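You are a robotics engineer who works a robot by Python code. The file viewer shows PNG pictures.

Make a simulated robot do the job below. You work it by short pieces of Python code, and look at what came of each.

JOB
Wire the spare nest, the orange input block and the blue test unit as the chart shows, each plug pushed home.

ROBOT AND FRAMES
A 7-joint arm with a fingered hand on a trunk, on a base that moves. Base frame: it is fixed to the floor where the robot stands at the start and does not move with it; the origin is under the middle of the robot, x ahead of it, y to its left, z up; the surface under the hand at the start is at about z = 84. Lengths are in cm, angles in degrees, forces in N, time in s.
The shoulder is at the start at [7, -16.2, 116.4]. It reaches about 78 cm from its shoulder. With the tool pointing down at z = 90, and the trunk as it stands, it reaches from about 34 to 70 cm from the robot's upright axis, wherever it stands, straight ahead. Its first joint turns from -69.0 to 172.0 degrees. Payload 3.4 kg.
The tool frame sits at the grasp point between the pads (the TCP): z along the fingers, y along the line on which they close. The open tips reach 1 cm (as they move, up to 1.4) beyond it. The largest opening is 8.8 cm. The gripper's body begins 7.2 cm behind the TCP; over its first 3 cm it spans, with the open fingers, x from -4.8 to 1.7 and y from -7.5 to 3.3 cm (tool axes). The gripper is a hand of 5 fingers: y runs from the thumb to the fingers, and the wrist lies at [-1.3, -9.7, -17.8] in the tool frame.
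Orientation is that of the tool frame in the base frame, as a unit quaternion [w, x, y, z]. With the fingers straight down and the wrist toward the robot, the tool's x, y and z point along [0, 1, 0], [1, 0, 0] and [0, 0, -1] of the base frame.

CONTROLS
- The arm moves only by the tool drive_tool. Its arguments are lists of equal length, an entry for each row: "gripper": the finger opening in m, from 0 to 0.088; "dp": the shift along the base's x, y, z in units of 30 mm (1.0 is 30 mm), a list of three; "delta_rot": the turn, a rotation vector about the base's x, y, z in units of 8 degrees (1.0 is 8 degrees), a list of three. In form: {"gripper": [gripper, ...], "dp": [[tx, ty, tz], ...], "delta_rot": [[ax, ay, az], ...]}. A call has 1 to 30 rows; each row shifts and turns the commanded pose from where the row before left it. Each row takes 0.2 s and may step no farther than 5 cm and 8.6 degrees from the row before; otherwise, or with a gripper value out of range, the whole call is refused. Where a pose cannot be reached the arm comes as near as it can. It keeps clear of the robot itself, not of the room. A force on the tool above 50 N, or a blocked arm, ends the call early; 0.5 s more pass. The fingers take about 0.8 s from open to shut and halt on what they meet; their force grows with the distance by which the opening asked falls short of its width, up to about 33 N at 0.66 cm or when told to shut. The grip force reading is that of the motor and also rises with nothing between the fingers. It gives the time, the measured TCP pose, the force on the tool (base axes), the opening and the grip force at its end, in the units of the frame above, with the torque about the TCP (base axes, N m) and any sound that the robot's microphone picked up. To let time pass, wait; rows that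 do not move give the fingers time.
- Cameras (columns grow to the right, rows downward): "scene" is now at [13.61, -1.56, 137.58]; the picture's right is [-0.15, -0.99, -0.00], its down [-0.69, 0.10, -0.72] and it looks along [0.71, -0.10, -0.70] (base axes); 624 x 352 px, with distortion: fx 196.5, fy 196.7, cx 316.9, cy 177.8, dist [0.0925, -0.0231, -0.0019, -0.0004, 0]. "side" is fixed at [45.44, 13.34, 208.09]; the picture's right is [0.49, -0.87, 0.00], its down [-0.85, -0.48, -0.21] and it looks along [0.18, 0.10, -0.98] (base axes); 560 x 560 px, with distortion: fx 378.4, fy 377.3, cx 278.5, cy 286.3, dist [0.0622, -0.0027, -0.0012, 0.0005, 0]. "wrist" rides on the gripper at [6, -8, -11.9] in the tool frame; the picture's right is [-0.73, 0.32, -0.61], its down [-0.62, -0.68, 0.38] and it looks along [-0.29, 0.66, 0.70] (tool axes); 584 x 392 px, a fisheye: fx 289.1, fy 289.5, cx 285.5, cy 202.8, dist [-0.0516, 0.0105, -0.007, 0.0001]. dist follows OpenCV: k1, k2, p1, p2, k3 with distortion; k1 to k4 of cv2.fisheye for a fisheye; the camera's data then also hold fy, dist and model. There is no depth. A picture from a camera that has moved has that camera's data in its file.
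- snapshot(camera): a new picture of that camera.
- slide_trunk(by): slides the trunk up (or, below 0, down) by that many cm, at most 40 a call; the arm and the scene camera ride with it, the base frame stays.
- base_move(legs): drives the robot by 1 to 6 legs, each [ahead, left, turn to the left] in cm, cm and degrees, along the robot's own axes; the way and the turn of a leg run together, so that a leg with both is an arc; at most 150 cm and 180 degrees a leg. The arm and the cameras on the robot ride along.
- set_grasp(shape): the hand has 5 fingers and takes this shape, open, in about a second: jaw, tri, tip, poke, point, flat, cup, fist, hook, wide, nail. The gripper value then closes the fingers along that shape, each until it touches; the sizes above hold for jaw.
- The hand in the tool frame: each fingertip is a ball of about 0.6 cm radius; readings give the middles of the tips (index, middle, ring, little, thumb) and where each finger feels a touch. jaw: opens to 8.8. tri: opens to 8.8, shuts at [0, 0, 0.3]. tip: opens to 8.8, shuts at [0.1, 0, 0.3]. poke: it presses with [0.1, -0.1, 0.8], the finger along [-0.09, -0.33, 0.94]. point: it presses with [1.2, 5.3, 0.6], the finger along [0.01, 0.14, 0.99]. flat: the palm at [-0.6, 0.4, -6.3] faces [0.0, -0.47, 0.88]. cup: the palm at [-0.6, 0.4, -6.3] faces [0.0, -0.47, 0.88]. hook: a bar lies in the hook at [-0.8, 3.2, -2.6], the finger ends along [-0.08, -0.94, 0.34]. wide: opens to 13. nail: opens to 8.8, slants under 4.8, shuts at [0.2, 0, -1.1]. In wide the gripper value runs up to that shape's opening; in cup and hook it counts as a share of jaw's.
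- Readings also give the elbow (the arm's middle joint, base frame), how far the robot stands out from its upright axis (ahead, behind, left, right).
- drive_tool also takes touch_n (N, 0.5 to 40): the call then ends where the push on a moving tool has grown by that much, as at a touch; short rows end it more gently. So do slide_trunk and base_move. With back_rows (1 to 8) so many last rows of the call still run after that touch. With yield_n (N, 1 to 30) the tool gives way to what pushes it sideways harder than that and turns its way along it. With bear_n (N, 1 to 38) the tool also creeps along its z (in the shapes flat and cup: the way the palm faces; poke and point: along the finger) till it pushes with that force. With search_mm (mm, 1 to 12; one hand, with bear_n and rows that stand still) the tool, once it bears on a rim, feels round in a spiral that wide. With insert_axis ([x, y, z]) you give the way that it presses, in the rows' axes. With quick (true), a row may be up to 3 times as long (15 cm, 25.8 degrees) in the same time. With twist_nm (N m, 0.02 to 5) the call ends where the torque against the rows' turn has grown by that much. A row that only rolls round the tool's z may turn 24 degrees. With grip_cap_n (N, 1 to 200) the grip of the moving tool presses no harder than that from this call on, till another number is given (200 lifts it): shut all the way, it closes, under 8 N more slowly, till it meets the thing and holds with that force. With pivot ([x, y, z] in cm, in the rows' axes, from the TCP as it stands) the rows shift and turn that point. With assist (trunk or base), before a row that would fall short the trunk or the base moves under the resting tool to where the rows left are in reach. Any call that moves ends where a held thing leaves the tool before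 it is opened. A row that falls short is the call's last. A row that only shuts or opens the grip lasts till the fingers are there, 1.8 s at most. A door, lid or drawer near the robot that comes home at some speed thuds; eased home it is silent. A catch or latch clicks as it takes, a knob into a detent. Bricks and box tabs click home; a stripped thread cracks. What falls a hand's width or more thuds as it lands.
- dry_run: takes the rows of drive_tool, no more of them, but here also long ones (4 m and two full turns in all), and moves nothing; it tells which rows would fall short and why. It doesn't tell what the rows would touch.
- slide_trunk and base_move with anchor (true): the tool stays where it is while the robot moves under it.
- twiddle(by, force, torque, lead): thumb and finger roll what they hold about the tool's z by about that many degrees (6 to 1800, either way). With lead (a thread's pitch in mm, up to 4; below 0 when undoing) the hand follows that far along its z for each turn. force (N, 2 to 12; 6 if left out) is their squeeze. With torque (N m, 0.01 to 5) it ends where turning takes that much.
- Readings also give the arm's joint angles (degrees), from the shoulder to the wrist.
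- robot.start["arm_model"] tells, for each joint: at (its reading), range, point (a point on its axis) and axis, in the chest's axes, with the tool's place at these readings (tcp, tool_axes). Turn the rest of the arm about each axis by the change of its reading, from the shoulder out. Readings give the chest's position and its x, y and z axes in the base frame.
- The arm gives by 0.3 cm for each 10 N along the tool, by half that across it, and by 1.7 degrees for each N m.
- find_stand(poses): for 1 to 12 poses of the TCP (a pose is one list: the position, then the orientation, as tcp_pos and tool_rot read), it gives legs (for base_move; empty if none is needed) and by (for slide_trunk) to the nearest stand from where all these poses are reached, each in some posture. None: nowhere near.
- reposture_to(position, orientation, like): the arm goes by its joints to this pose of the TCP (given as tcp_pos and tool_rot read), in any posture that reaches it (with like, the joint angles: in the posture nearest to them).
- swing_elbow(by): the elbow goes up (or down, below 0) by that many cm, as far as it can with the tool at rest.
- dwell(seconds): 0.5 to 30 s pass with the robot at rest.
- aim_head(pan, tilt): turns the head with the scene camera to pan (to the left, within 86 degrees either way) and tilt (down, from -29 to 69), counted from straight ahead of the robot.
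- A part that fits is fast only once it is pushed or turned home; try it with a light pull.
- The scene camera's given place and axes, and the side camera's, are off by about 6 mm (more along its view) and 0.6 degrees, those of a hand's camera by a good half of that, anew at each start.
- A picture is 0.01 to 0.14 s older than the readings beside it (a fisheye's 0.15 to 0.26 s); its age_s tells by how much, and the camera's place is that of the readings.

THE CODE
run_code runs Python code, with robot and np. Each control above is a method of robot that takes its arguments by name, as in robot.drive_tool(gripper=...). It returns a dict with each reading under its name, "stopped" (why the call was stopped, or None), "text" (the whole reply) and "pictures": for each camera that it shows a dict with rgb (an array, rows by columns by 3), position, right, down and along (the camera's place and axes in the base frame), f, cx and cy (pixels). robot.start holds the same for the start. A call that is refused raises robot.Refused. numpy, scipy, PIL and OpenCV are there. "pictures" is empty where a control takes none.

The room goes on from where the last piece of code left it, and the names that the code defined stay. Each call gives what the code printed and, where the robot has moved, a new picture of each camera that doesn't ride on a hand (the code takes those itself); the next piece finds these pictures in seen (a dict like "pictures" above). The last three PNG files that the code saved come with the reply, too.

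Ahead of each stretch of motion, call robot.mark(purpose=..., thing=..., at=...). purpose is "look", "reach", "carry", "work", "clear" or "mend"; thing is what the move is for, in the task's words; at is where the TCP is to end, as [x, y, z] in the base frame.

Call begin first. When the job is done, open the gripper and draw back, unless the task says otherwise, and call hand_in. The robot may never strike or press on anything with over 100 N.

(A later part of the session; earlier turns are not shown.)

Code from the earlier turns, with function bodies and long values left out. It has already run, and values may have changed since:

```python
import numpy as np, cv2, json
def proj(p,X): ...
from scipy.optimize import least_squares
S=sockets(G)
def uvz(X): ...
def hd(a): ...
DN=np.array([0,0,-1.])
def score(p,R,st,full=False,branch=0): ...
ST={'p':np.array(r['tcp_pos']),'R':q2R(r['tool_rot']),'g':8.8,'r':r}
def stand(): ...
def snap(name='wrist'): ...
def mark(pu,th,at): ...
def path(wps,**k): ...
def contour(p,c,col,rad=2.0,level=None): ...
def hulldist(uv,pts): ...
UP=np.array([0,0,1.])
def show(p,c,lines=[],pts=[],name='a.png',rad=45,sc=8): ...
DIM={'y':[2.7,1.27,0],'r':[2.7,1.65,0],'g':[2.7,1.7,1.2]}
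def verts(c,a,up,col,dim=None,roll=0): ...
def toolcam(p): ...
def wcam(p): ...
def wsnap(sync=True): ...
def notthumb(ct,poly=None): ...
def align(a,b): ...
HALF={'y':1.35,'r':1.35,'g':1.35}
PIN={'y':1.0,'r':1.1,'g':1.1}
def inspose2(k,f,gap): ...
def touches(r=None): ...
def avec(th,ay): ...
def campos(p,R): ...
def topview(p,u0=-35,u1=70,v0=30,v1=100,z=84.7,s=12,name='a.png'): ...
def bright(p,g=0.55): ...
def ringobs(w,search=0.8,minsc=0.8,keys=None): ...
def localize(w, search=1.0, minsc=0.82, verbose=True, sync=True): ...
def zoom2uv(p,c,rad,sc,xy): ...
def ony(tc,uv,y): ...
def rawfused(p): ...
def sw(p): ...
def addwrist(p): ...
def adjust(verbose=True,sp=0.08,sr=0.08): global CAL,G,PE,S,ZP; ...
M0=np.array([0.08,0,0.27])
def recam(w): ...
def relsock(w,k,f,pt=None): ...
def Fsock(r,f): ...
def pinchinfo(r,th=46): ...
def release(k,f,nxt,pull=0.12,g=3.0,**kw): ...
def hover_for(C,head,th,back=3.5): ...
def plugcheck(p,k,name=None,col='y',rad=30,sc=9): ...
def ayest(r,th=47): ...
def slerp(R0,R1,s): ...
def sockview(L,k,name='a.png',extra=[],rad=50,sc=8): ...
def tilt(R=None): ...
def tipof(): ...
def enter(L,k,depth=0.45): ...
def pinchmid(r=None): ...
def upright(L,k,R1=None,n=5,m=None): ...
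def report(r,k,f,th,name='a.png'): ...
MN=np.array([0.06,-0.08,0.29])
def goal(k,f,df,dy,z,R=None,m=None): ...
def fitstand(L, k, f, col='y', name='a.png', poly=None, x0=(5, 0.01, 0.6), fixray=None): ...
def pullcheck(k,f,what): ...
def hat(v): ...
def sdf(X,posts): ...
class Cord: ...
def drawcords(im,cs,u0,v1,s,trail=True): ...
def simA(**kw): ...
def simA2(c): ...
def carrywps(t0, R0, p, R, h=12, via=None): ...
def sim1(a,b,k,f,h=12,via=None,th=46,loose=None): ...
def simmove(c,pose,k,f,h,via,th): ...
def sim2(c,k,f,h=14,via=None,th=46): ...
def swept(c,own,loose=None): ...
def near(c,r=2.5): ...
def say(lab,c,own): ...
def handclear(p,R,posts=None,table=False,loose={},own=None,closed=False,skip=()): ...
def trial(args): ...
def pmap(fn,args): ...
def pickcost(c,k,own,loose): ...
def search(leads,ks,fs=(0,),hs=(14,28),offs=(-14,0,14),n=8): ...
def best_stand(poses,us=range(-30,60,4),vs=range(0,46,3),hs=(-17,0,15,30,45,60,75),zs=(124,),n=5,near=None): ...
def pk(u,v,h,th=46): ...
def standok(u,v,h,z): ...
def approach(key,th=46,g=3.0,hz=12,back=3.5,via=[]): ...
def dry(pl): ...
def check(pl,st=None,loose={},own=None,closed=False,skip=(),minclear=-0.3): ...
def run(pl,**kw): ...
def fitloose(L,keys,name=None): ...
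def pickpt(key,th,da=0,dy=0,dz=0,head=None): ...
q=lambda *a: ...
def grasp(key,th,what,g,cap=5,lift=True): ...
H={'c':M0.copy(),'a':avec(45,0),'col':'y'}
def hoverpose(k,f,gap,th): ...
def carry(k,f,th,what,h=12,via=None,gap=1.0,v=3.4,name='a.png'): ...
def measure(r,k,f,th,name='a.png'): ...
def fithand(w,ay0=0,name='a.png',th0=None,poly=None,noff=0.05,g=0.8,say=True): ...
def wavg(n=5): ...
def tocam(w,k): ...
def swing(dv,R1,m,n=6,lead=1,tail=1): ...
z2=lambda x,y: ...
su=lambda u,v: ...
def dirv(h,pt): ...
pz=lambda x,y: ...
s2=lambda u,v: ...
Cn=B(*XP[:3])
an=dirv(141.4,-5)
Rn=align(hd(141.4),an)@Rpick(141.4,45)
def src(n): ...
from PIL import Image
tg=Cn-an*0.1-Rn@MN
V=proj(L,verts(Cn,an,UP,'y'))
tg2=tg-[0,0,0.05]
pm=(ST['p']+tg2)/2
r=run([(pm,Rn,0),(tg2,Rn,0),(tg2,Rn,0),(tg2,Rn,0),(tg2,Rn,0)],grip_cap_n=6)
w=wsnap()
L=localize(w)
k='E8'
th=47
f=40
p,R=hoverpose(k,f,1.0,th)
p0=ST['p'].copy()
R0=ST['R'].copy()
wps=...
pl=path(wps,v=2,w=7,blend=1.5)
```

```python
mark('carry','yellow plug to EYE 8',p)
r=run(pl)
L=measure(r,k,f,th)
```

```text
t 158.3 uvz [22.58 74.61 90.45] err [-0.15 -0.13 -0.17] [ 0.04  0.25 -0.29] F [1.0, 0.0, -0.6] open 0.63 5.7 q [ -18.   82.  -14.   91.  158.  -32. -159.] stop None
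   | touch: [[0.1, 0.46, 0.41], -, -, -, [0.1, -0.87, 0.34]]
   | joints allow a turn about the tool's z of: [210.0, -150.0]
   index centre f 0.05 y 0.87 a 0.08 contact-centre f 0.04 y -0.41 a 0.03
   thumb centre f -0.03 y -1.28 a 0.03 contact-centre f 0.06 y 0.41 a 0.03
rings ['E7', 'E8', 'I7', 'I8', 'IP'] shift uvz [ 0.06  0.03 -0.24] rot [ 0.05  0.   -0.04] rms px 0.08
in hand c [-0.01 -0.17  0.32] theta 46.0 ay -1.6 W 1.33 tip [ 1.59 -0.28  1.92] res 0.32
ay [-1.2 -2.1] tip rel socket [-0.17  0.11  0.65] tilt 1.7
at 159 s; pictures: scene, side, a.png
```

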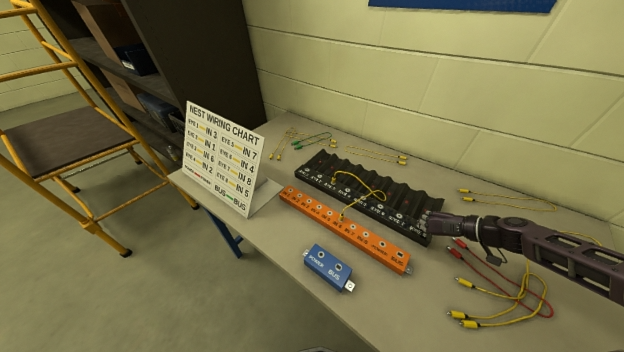

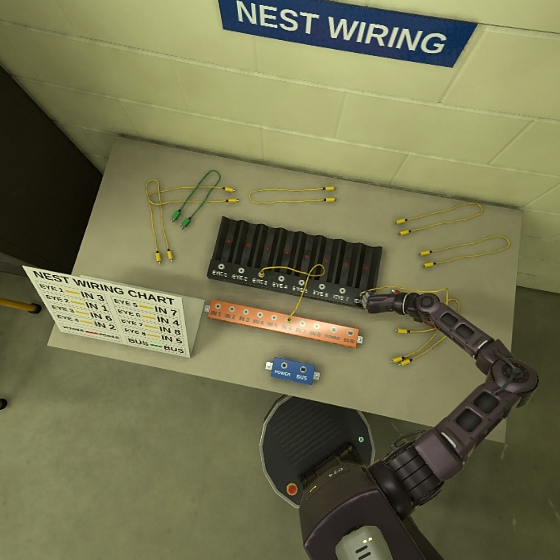

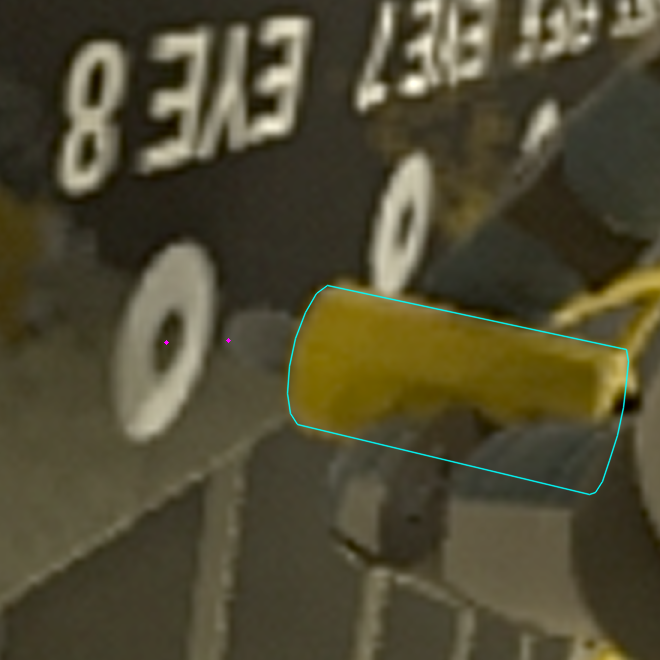

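```python
pl=enter(L,k)
mark('work','yellow plug into EYE 8',S[k]+[0,0,1.7])
r=run(pl,touch_n=3)
L=report(r,k,f,th)
```

```text
t 161.0 uvz [22.46 74.7  89.78] err [-0.13  0.14  0.6 ] [-0.04  0.01 -0.03] F [-0.1, -0.4, 2.6] open 0.52 6.4 q [ -17.   79.  -13.   89.  153.  -33. -156.] stop stopped in row 4: the force on the tool changed by as much as was asked; the commanded pose now lies on the row's line, as far along as the tool got
   | touch: [[0.08, 0.65, 0.41], -, -, -, [0.01, -0.87, 0.33]]
   | joints allow a turn about the tool's z of: [210.0, -160.0]
   | stopped in row 4: the force on the tool changed by as much as was asked; the commanded pose now lies on the row's line, as far along as the tool got
   index centre f 0.05 y 0.87 a 0.08 contact-centre f 0.05 y -0.22 a 0.02
   thumb centre f 0.07 y -1.23 a -0.02 contact-centre f 0.02 y 0.36 a 0.01
rings ['E8', 'I8', 'IP'] shift uvz [ 0.02  0.01 -0.22] rot [ 0.02 -0.03 -0.01] rms px 0.08
F(f,y,z) [-0.39 -0.13  2.6 ] pinch rel socket [-0.08  0.26  2.18] ay [-2.5 -4. ]
at 161 s; pictures: scene, side, a.png
```

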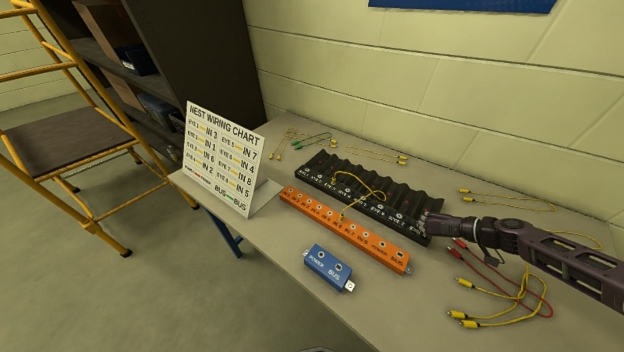

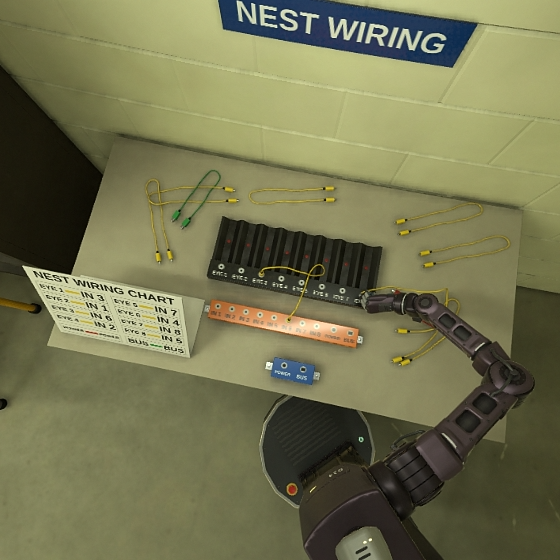

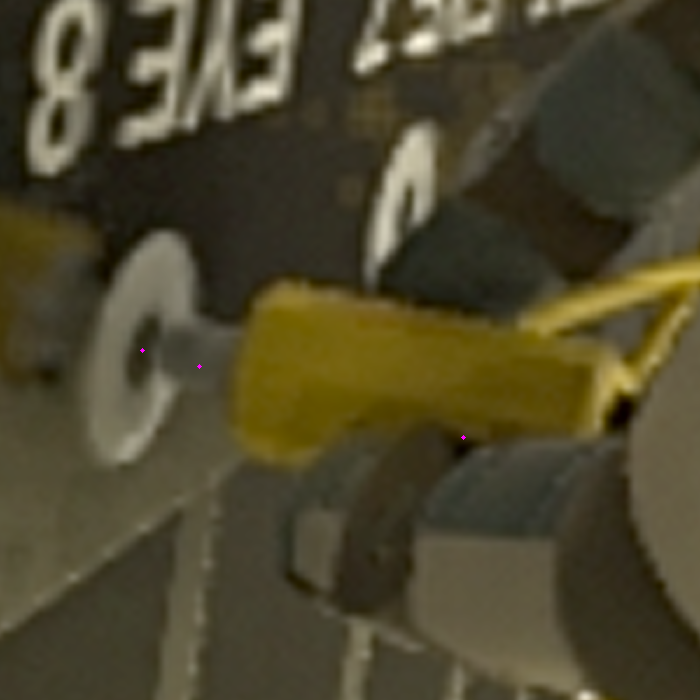

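```python
w=wavg(6);L=localize(w)
def fitrest(L,k,f,col='y',name='a.png',ztip=0.0,m=None,poly=None):
    # plug whose tip rests at height ztip; axis through the pinch (soft)
    m=pinchmid() if m is None else m;pm=L['t']+L['Rt']@m;Lh=HALF[col]+PIN[col]
    def pose(x):
        t=S[k]+hd(f)*x[0]+hd(f+90)*x[1]+[0,0,ztip];a=DN-hd(f)*np.tan(np.radians(x[2]))-hd(f+90)*np.tan(np.radians(x[3]));a/=np.linalg.norm(a);return t-a*Lh,a
    c,a=pose([0,0,0,0]);ct=contour(bright(L,0.8),pm,col);ct=ct[notthumb(ct,poly)]
    V=lambda x:proj(L,verts(*pose(x),hd(f),col,[DIM[col][0],x[4],DIM[col][2]]))
    def res(x):
        c,a=pose(x);d=pm-c;d-=a*(d@a)
        return np.r_[hulldist(V(x),ct)[0]/0.5,d/0.04,(x[4]-DIM[col][1]-0.06)/0.03]
    s=least_squares(res,[0.01,0.01,1,1,DIM[col][1]+0.06],loss='cauchy',f_scale=1.5,jac='3-point',x_scale=[1,1,10,10,1]);x=s.x
    print('tip f %.2f y %.2f lean f %.1f y %.1f W %.2f'%tuple(x),'pinch off axis',np.round(s.fun[-4:-1]*0.04,2))
    c,a=pose(x);u1=np.cross(a,L['position']-c);u1/=np.linalg.norm(u1);u2=np.cross(u1,a);t=c+a*Lh
    pin=[t-a*0.92+u1*0.25]+[t-a*0.25+0.25*(u1*np.cos(q)+a*np.sin(q)) for q in np.linspace(0,np.pi,9)]+[t-a*0.92-u1*0.25]
    ring=[S[k]+0.27*hd(q) for q in range(0,361,20)]
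    if name: show(bright(L,0.6),S[k]+[0,0,0.9],[hulldist(V(x),ct)[1],proj(L,np.array(pin)),proj(L,np.array(ring))],[ct],name,rad=36,sc=12)
    return x,c,a
x,c,a=fitrest(L,k,f)
show(bright(L,0.6),S[k]+[0,0,0.4],[],[],'b.png',rad=22,sc=18);print(DIM,HALF,PIN)
```

```text
rings ['E8', 'I8', 'IP'] shift uvz [ 0.02  0.01 -0.22] rot [ 0.02 -0.03 -0.01] rms px 0.08
tip f 0.13 y 0.12 lean f -0.0 y 4.7 W 1.38 pinch off axis [-0.07 -0.2   0.  ]
{'y': [2.7, 1.27, 0], 'r': [2.7, 1.65, 0], 'g': [2.7, 1.7, 1.2]} {'y': 1.35, 'r': 1.35, 'g': 1.35} {'y': 0.92, 'r': 1.1, 'g': 1.1}
at 161 s; pictures: a.png, b.png
```

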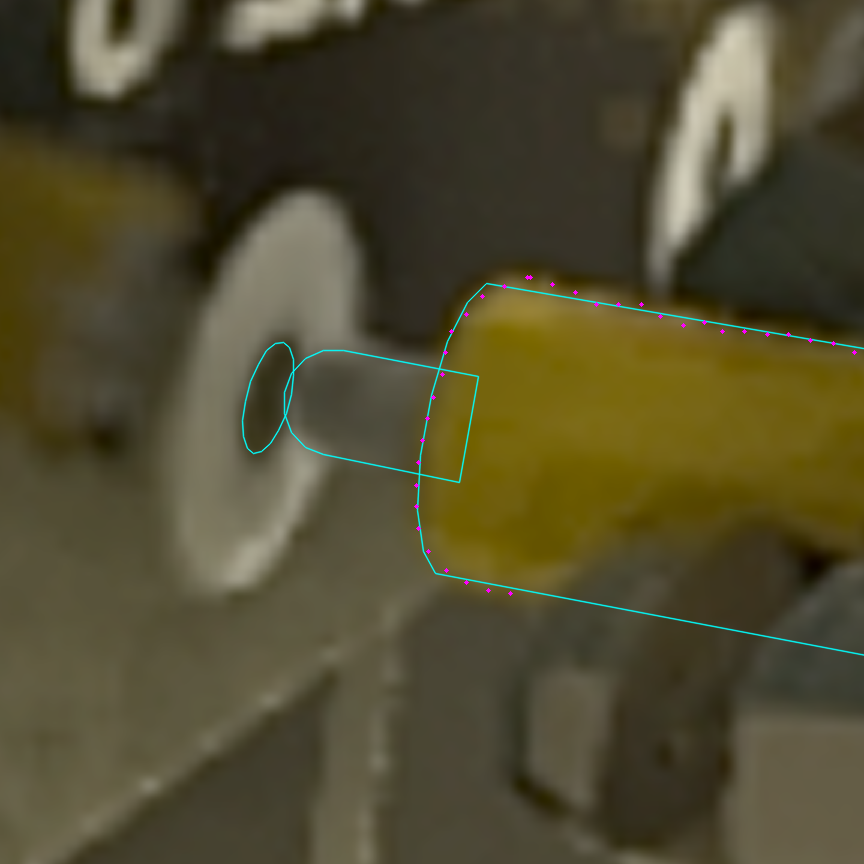

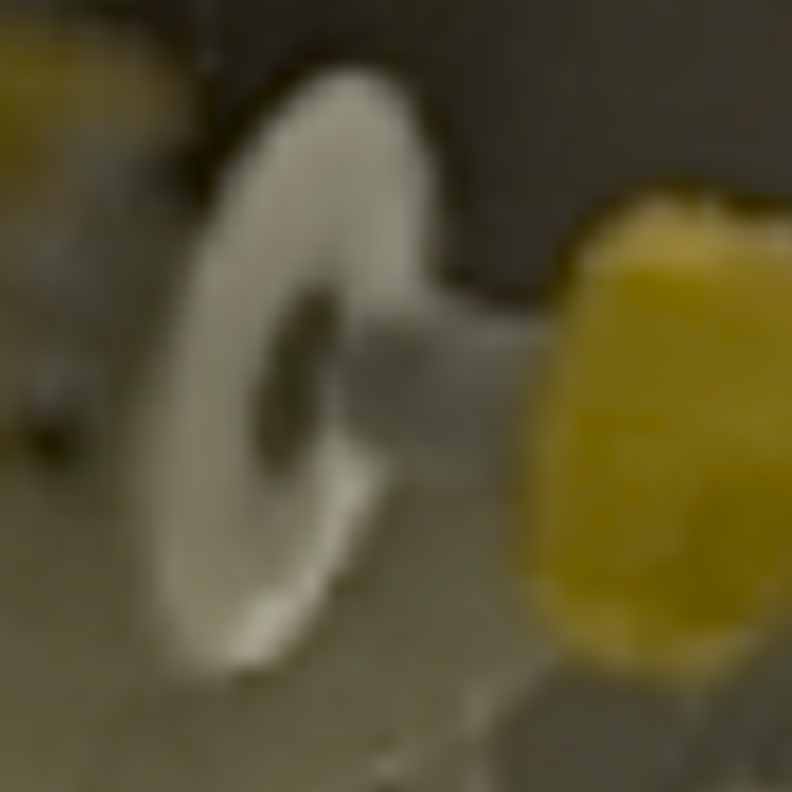

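```python
def fitrest(L,k,f,col='y',name='a.png',ztip=0.0,m=None,poly=None,sig=0.06):
    m=pinchmid() if m is None else m;pm=L['t']+L['Rt']@m;Lh=HALF[col]+PIN[col]
    def pose(x):
        t=S[k]+hd(f)*x[0]+hd(f+90)*x[1]+[0,0,ztip];a=DN-hd(f)*np.tan(np.radians(x[2]))-hd(f+90)*np.tan(np.radians(x[3]));a/=np.linalg.norm(a);return t-a*Lh,a
    ct=contour(bright(L,0.8),pm,col);ct=ct[notthumb(ct,poly)]
    V=lambda x:proj(L,verts(*pose(x),hd(f),col,[DIM[col][0],x[4],DIM[col][2]]))
    def res(x):
        c,a=pose(x);d=pm-c;d-=a*(d@a);e=hulldist(V(x),ct)[0]/0.5
        e=np.sign(e)*np.sqrt(2.25*np.log1p(e*e/2.25))*0.5
        return np.r_[e,d@hd(f)/sig,d@hd(f+90)/sig,(x[4]-DIM[col][1]-0.06)/0.03]
    s=least_squares(res,[0.01,0.01,1,1,DIM[col][1]+0.06],jac='3-point',x_scale=[1,1,10,10,1]);x=s.x
    print('tip f %.2f y %.2f lean f %.1f y %.1f W %.2f'%tuple(x),'pinch off axis',np.round(s.fun[-3:-1]*sig,2),'cost %.1f'%s.cost)
    c,a=pose(x);u1=np.cross(a,L['position']-c);u1/=np.linalg.norm(u1);u2=np.cross(u1,a);t=c+a*Lh
    pin=[t-a*0.92+u1*0.25]+[t-a*0.25+0.25*(u1*np.cos(q)+a*np.sin(q)) for q in np.linspace(0,np.pi,9)]+[t-a*0.92-u1*0.25]
    ring=[S[k]+0.27*hd(q) for q in range(0,361,20)]
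    if name: show(bright(L,0.6),S[k]+[0,0,1.3],[hulldist(V(x),ct)[1],proj(L,np.array(pin)),proj(L,np.array(ring))],[ct],name,rad=42,sc=10)
    return x,c,a
def ballmid(r=None):
    ft=np.array((r or ST['r'])['fingertips']);return (ft[0]+ft[4])/2
print(relsock(L,k,f,ballmid()))
x,c,a=fitrest(L,k,f,m=ballmid())
x2,c2,a2=fitrest(L,k,f,m=ballmid(),ztip=-0.05,name=None)
```

```text
[-0.11  0.19  2.2 ]
tip f -0.14 y -0.04 lean f 3.0 y 7.0 W 1.33 pinch off axis [-0.09 -0.04] cost 13.1
tip f -0.18 y -0.10 lean f 3.1 y 7.8 W 1.33 pinch off axis [-0.05 -0.02] cost 16.6
at 161 s; pictures: a.png
```

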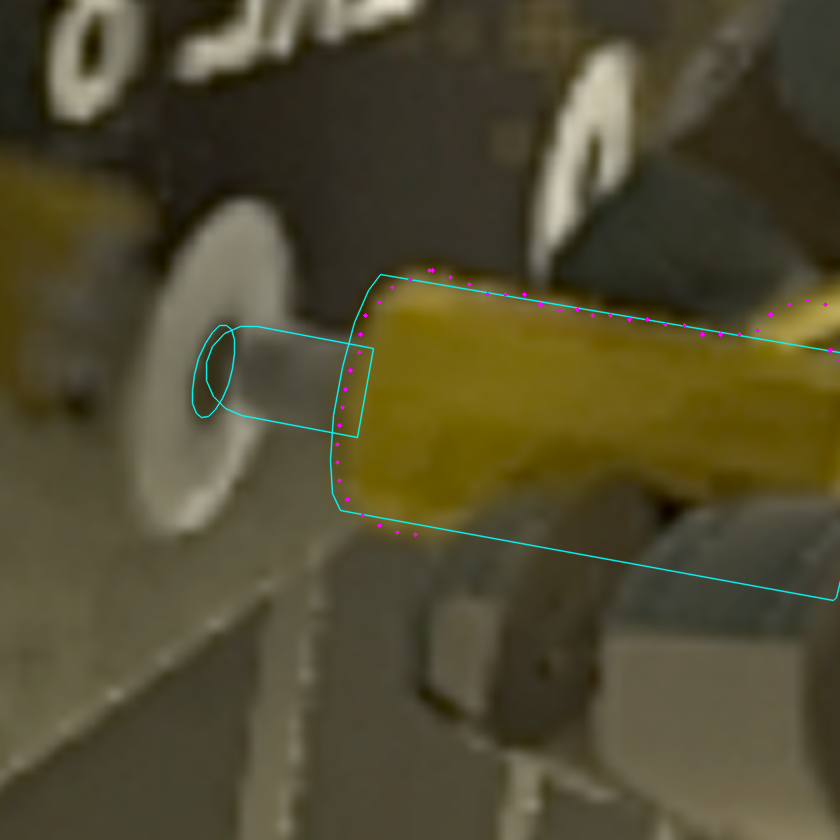

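```python
H0={k_:(v.copy() if hasattr(v,'copy') else v) for k_,v in H.items()}
rr=robot.dwell(seconds=0.6);print(rr['text'][:900])
tc=toolcam(L)
V=proj(tc,verts(H['c'],H['a'],np.cross(H['a'],[0,1.,0]),'y',[2.75,1.35,0]))
show(bright(tc,0.6),M0+H['a']*0.6,[hulldist(V,np.zeros((1,2)))[1]],[proj(tc,tipof()),proj(tc,np.array(r['fingertips'])[[0,4]])],'a.png',rad=48,sc=10)
print('old model tip rel socket',relsock(L,k,f,tipof()),'centre',relsock(L,k,f,H['c']))
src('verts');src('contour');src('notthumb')
```

```text
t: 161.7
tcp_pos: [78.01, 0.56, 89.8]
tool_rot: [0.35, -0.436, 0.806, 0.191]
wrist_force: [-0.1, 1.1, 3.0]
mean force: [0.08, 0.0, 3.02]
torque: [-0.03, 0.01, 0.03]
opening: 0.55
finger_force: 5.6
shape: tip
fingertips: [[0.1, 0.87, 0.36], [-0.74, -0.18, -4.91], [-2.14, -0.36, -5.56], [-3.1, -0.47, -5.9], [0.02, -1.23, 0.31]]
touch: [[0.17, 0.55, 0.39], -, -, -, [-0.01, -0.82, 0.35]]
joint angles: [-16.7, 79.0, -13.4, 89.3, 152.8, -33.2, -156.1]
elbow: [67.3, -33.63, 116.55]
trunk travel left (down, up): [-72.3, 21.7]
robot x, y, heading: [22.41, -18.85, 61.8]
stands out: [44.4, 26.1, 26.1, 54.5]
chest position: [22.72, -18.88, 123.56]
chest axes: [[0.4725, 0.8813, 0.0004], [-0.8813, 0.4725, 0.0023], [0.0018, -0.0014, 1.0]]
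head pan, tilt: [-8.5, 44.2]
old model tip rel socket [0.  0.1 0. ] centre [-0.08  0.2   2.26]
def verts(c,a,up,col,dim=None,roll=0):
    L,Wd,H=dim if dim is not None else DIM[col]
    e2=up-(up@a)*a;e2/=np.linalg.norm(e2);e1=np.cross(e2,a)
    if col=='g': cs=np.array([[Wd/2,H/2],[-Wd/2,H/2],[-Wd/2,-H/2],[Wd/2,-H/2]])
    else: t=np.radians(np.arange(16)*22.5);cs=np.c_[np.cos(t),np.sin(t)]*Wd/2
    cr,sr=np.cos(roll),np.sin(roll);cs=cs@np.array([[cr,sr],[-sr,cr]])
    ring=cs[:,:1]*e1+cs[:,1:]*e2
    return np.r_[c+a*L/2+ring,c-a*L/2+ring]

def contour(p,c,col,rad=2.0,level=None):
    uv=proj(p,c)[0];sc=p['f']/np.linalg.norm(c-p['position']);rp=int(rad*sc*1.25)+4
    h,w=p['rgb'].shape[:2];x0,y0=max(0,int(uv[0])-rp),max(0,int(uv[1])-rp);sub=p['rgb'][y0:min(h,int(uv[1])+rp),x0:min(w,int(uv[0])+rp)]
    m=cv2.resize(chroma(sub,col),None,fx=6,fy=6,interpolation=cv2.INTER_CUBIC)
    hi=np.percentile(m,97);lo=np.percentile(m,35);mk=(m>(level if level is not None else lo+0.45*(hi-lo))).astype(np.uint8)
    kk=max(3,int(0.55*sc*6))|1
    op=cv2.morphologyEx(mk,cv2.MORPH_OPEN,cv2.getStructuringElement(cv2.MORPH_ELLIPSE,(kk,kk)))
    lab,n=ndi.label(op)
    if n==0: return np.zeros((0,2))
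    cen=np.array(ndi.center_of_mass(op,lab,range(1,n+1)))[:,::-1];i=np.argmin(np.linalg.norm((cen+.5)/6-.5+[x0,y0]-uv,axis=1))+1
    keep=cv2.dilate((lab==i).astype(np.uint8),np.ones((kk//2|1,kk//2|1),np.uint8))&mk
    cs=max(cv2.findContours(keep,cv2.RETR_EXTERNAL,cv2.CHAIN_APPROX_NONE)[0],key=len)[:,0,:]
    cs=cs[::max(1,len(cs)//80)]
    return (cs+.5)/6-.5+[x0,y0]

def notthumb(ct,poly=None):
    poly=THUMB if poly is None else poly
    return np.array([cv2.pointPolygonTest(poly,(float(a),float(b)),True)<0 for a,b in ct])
at 162 s; pictures: scene, side, a.png
```

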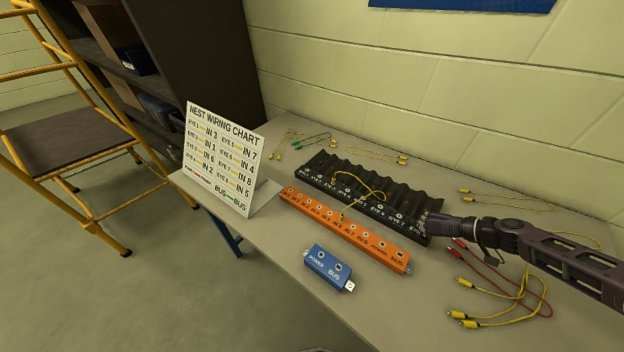

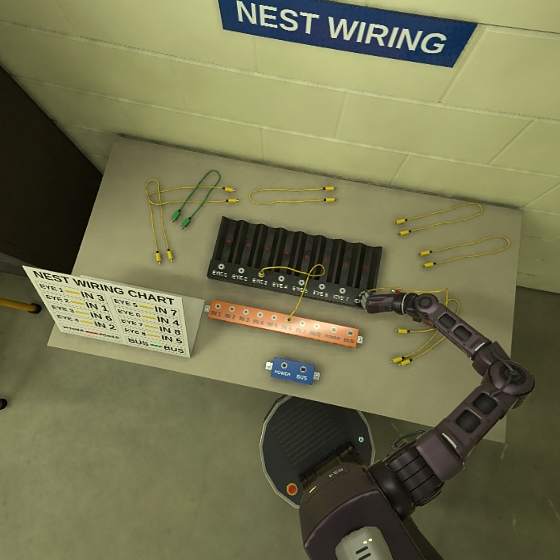

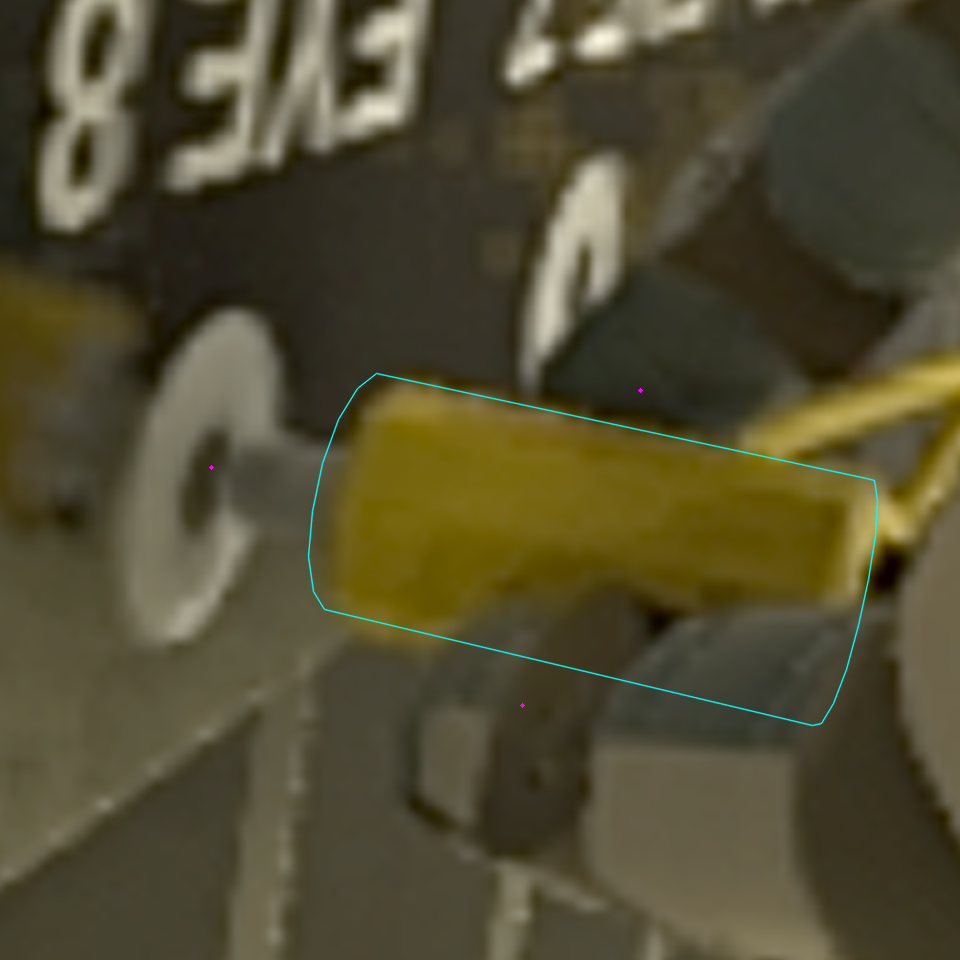

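```python
R=ST['R'];pa=L['t']+[0,0,0.22];dv=hd(f)*-0.17+hd(f+90)*-0.16
print(uvz(ST['p']),uvz(L['t']))
pa=ST['p']+[0,0,0.3]
r=run([(pa,R,0),(pa+dv,R,0)])
pinchinfo(r,th);w=wavg(3);L=localize(w)
tc=toolcam(L);x=fithand(w,0,None)
V=proj(tc,verts(H['c'],H['a'],np.cross(H['a'],[0,1.,0]),'y',[2.75,x[5],0]))
show(bright(tc,0.6),M0+H['a']*0.9,[hulldist(V,np.zeros((1,2)))[1]],[proj(tc,tipof()),proj(L,S[k]+np.outer([0,0.25,0.5],UP))],'a.png',rad=48,sc=10)
print('tip rel socket',relsock(L,k,f,tipof()),'centre',relsock(L,k,f,H['c']),'balls',relsock(L,k,f,ballmid()))
```

```text
[22.55 74.71 89.63] [22.55 74.71 89.63]
t 162.4 uvz [22.8  74.77 90.11] err [0.08 0.01 0.18] [-0.08 -0.04  0.1 ] F [-0.4, -0.7, -0.5] open 0.55 5.6 q [ -18.   78.  -10.   89.  150.  -35. -154.] stop None
   | touch: [[0.2, 0.65, 0.41], -, -, -, [0.12, -0.78, 0.28]]
   | joints allow a turn about the tool's z of: [210.0, -160.0]
   index centre f 0.05 y 0.87 a 0.08 contact-centre f -0.03 y -0.22 a 0.11
   thumb centre f -0.06 y -1.23 a 0.02 contact-centre f 0.04 y 0.45 a 0.01
rings ['E7', 'E8', 'I8', 'IP'] shift uvz [-0.18  0.06 -0.12] rot [ 0.06  0.05 -0.18] rms px 0.12
in hand c [ 0.02 -0.13  0.34] theta 45.2 ay -0.0 W 1.36 tip [ 1.6  -0.17  1.96] res 0.45
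tip rel socket [0.06 0.04 0.3 ] centre [-0.05  0.07  2.56] balls [-0.15  0.03  2.51]
at 162 s; pictures: scene, side, a.png
```

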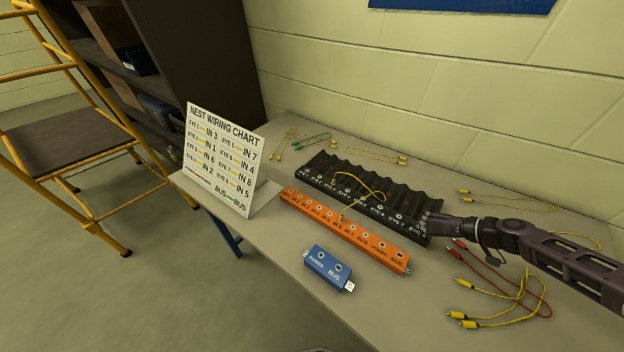

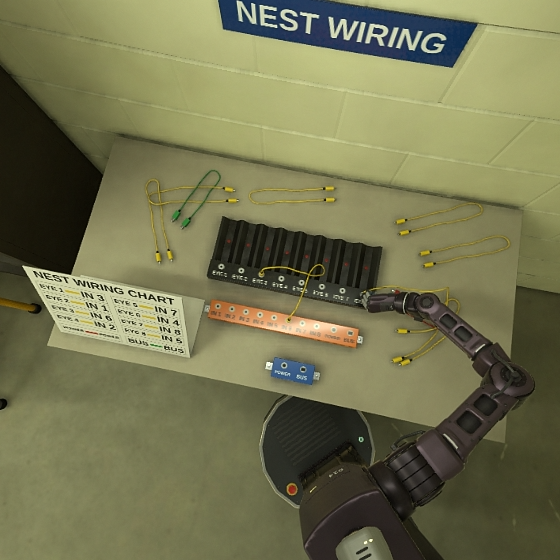

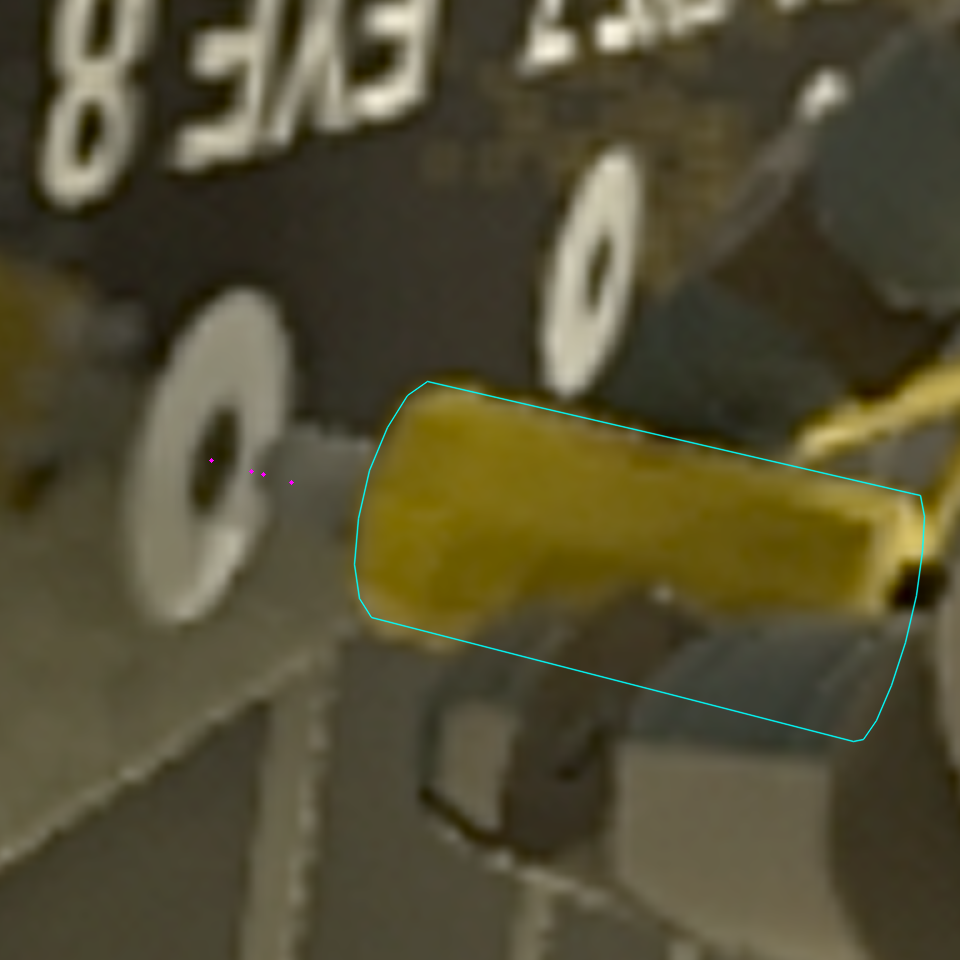

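```python
R=ST['R'];pa=ST['p']+hd(f)*-0.09+hd(f+90)*-0.06
r=run([(pa-[0,0,z],R,0) for z in (0.15,0.35,0.55,0.75)],touch_n=3)
L=report(r,k,f,th)
```

```text
t 163.9 uvz [23.   74.66 89.78] err [-0.08 -0.27  0.57] [0.04 0.07 0.06] F [0.4, 0.6, 0.5] open 0.56 6.3 q [ -20.   75.   -5.   89.  143.  -36. -150.] stop stopped in row 4: the force on the tool changed by as much as was asked; the commanded pose now lies on the row's line, as far along as the tool got
   | touch: [[0.07, 0.5, 0.4], -, -, -, [0.11, -0.8, 0.28]]
   | joints allow a turn about the tool's z of: [210.0, -160.0]
   | stopped in row 4: the force on the tool changed by as much as was asked; the commanded pose now lies on the row's line, as far along as the tool got
   index centre f 0.05 y 0.87 a 0.08 contact-centre f 0.05 y -0.37 a 0.01
   thumb centre f 0.03 y -1.18 a -0.02 contact-centre f -0.05 y 0.38 a 0.05
rings ['I8', 'IP'] shift uvz [ 0.06 -0.04 -0.26] rot [-0.02 -0.05  0.  ] rms px 0.09
F(f,y,z) [ 0.72 -0.01  0.5 ] pinch rel socket [-0.43 -0.14  2.03] ay [-2.7 -2.3]
at 164 s; pictures: scene, side, a.png
```

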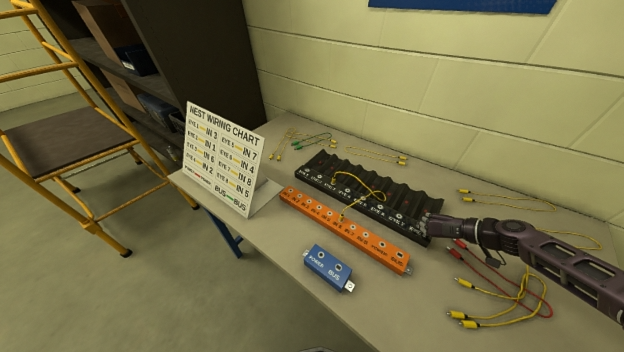

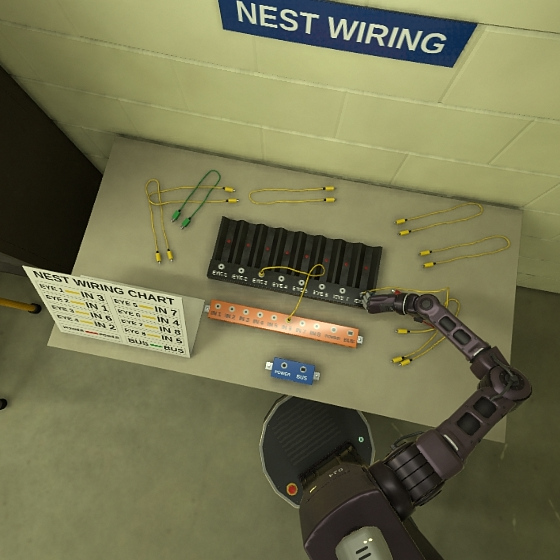

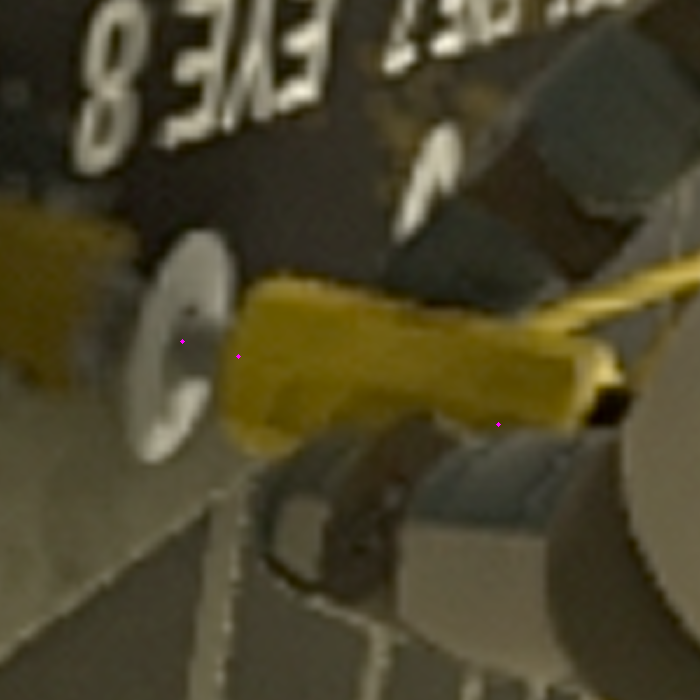

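```python
w=wavg(5);L=localize(w,minsc=0.7)
print('balls',relsock(L,k,f,ballmid()))
x,pose_,im=fitstand(L,k,f,x0=(5,0.01,0.7))
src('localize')
```

```text
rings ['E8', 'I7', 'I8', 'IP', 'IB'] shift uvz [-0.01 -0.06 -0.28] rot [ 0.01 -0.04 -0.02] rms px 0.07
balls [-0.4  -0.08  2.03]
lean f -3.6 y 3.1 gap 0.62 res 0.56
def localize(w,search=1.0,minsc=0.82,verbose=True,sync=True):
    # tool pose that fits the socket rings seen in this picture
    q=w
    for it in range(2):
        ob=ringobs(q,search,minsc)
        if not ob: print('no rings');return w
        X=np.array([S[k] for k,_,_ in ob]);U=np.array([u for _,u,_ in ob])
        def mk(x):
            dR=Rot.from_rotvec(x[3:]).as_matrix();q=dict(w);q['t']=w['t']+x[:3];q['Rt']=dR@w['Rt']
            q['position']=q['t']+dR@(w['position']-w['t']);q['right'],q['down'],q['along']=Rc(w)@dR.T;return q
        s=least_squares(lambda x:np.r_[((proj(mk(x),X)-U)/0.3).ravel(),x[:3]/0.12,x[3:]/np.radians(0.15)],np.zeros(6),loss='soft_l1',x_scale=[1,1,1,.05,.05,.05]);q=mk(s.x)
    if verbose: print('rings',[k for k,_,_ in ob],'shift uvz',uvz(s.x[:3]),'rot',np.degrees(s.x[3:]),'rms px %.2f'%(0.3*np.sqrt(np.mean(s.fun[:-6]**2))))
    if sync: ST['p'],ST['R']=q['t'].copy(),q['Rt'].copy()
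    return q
at 164 s; pictures: a.png
```

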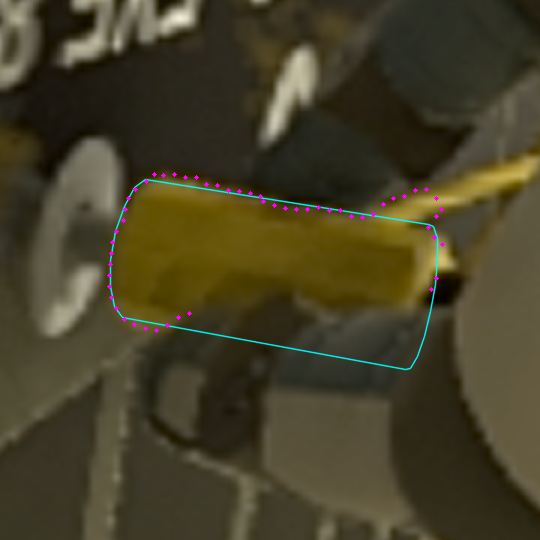

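```python
m=ballmid()
r=run(swing(hd(f)*0.3+hd(f+90)*0.03,ST['R'],m,n=3,lead=1,tail=1),bear_n=3,insert_axis=[0,0,-1],grip_cap_n=6)
L=localize(wavg(3),minsc=0.7);pinchinfo(r,th);print('F',Fsock(r,f),'balls',relsock(L,k,f,ballmid()))
x,pose_,im=fitstand(L,k,f,x0=(1,0.01,0.6))
```

```text
t 165.1 uvz [22.81 74.95 89.64] err [ 0.06 -0.06  0.18] [-0.16 -0.02  0.05] F [0.1, -0.2, 4.0] open 0.62 5.7 q [ -18.   74.   -7.   88.  142.  -37. -149.] stop None
   | touch: [[0.08, 0.64, 0.38], -, -, -, [-0.01, -0.82, 0.29]]
   | joints allow a turn about the tool's z of: [210.0, -160.0]
rings ['E7', 'E8', 'I7', 'I8', 'IP', 'IB'] shift uvz [ 0.09  0.01 -0.23] rot [ 0.1  -0.04 -0.08] rms px 0.21
   index centre f 0.05 y 0.87 a 0.08 contact-centre f 0.03 y -0.23 a -0.00
   thumb centre f 0.03 y -1.18 a -0.02 contact-centre f 0.04 y 0.36 a -0.03
F [-0.11 -0.19  4.  ] balls [-0.13 -0.18  1.95]
lean f -0.2 y -4.3 gap 0.72 res 0.49
at 165 s; pictures: scene, side, a.png
```

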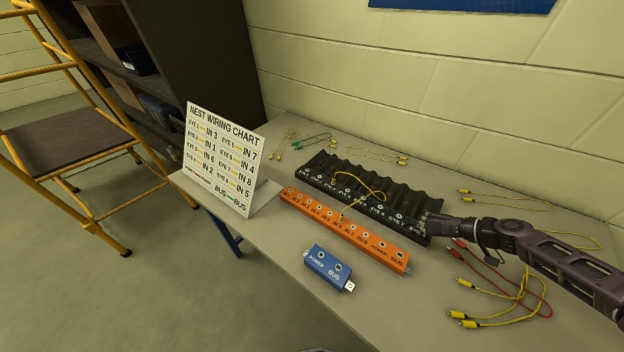

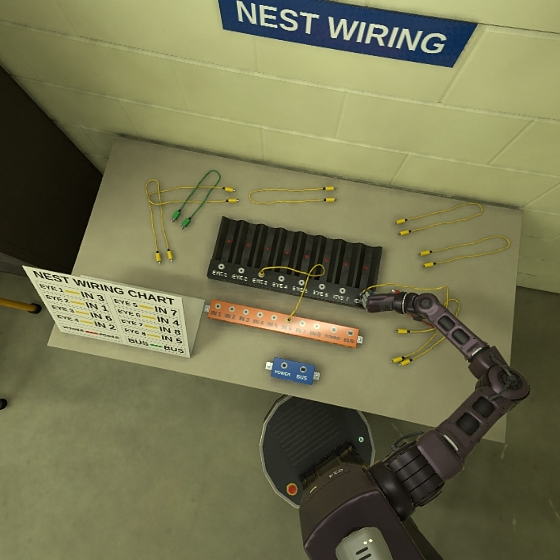

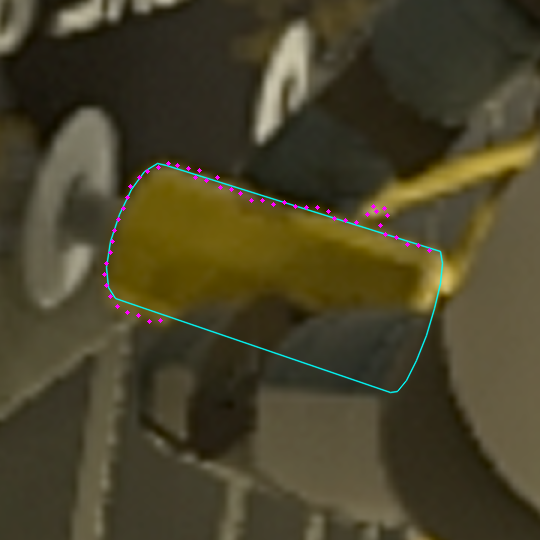

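```python
m=ballmid()
r=run(swing(hd(f+90)*0.15+hd(f)*0.02,ST['R'],m,n=2,lead=0,tail=4),bear_n=10,insert_axis=[0,0,-1],grip_cap_n=13)
L=localize(wavg(3),minsc=0.7);pinchinfo(r,th);print('F',Fsock(r,f),'balls',relsock(L,k,f,ballmid()))
x,pose_,im=fitstand(L,k,f,x0=(1,0.01,0.5))
```

```text
t 166.6 uvz [22.69 74.73 89.27] err [-0.16 -0.01 -0.11] [0.11 0.11 0.08] F [-0.7, 0.0, 8.8] open 0.65 13.1 q [ -17.   73.   -7.   87.  141.  -37. -149.] stop None
   | mean force: [-0.63, -0.31, 6.47]
   | touch: [[0.09, 0.63, 0.43], -, -, -, [-0.14, -0.85, 0.18]]
   | joints allow a turn about the tool's z of: [210.0, -160.0]
rings ['E8', 'I7', 'I8', 'IP', 'IB'] shift uvz [-0.04  0.02 -0.25] rot [ 0.06 -0.03 -0.06] rms px 0.10
   index centre f 0.05 y 0.87 a 0.08 contact-centre f 0.06 y -0.24 a 0.04
   thumb centre f 0.18 y -1.09 a -0.23 contact-centre f -0.09 y 0.24 a 0.01
F [-0.6   0.36  6.47] balls [0.05 0.16 1.72]
lean f 4.4 y 6.4 gap 0.57 res 0.36
at 167 s; pictures: scene, side, a.png
```

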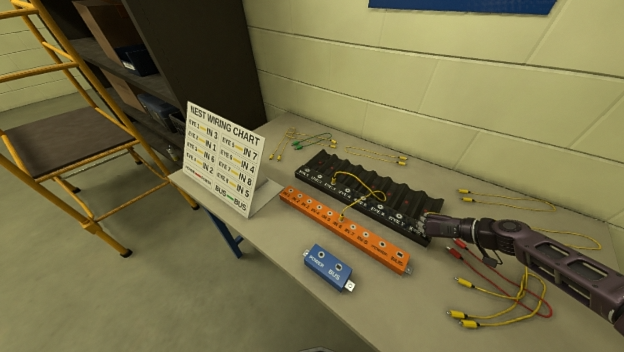

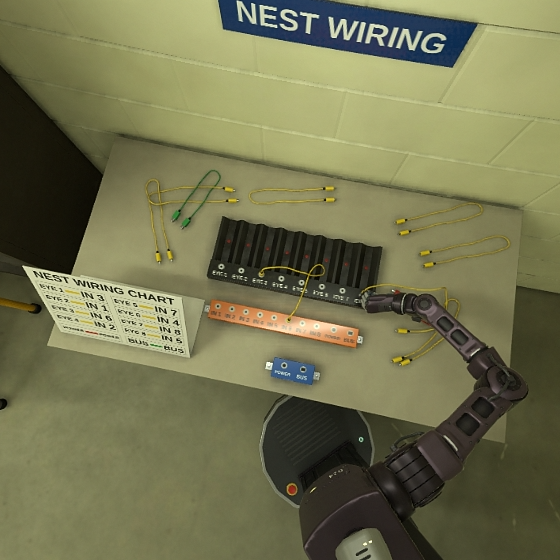

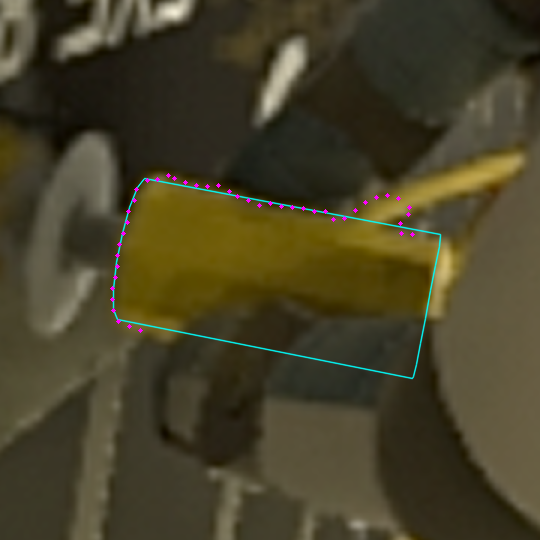

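```python
m=ballmid()
r=run(swing(hd(f+90)*-0.11+hd(f)*-0.1,ST['R'],m,n=1,lead=0,tail=8),bear_n=18,insert_axis=[0,0,-1],grip_cap_n=18)
L=localize(wavg(3),minsc=0.7);pinchinfo(r,th);print('F',Fsock(r,f),'balls',relsock(L,k,f,ballmid()))
x,pose_,im=fitstand(L,k,f,x0=(1,0.01,0.1))
```

```text
t 168.6 uvz [22.81 74.81 88.63] err [-0.01 -0.11 -0.41] [ 0.58 -0.17  0.19] F [-1.5, -1.9, 17.5] open 0.65 17.5 q [ -16.   71.   -8.   85.  140.  -38. -150.] stop None
   | mean force: [-1.81, -0.48, 12.64]
   | touch: [[0.12, 0.63, 0.29], -, -, -, [-0.07, -0.69, 0.17]]
   | joints allow a turn about the tool's z of: [220.0, -160.0]
   | heard: snap
rings ['I7', 'I8', 'IP', 'IB'] shift uvz [ 0.01  0.05 -0.2 ] rot [ 0.01 -0.04 -0.02] rms px 0.19
   index centre f 0.05 y 0.87 a 0.08 contact-centre f -0.06 y -0.24 a -0.03
   thumb centre f 0.06 y -1.10 a -0.20 contact-centre f -0.03 y 0.41 a 0.02
F [-1.39  1.26 12.64] balls [-0.12 -0.07  1.1 ]
lean f -1.5 y -0.4 gap 0.06 res 0.46
at 169 s; pictures: scene, side, a.png
```

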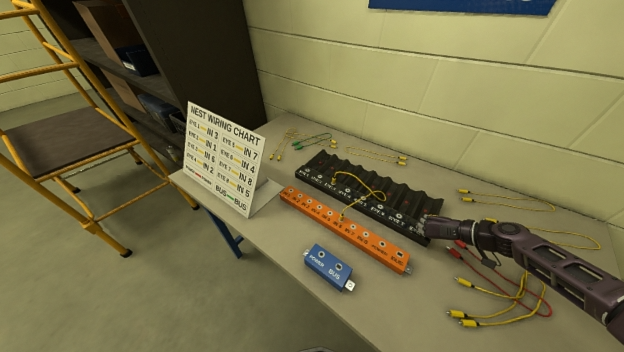

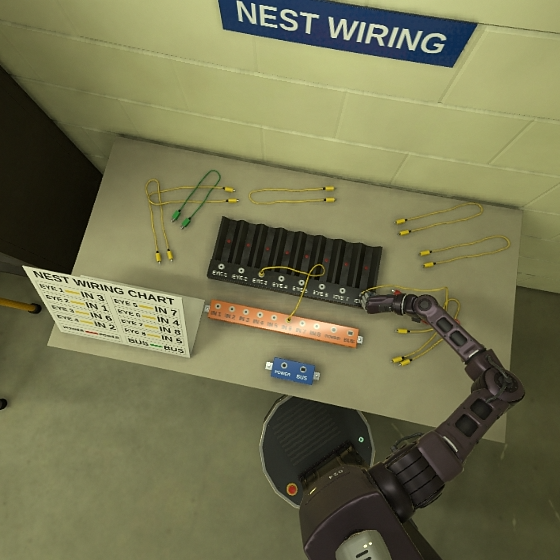

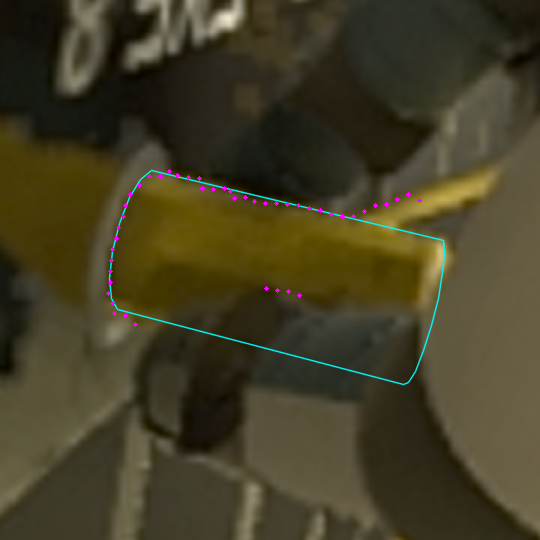

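```python
L=pullcheck(k,f,'EYE 8')
sd=snap('side');topview(sd,-10,71,40,100,85,14,'a.png')
sc_=snap('scene');topview(sc_,10,71,40,100,84.7,16,'b.png')
Image.fromarray(sc_['rgb'][170:352,380:624]).resize((244*5,182*5),Image.LANCZOS).save('c.png')
```

```text
t 170.4 uvz [22.67 74.88 89.57] err [-0.07  0.13  1.13] [-0.55  0.21 -0.03] F [-0.2, 0.0, -0.5] open 0.58 9.5 q [ -19.   73.   -5.   88.  141.  -37. -149.] stop None
   | mean force: [-0.52, 0.4, 0.9]
   | touch: [[0.73, 0.59, 0.4], -, -, -, [0.58, -0.79, 0.4]]
   | joints allow a turn about the tool's z of: [210.0, -160.0]
pull F [-0.2, 0.0, -0.5] pinch height [-0.4  -0.06  1.45]
at 171 s; pictures: scene, side, a.png, b.png, c.png
```

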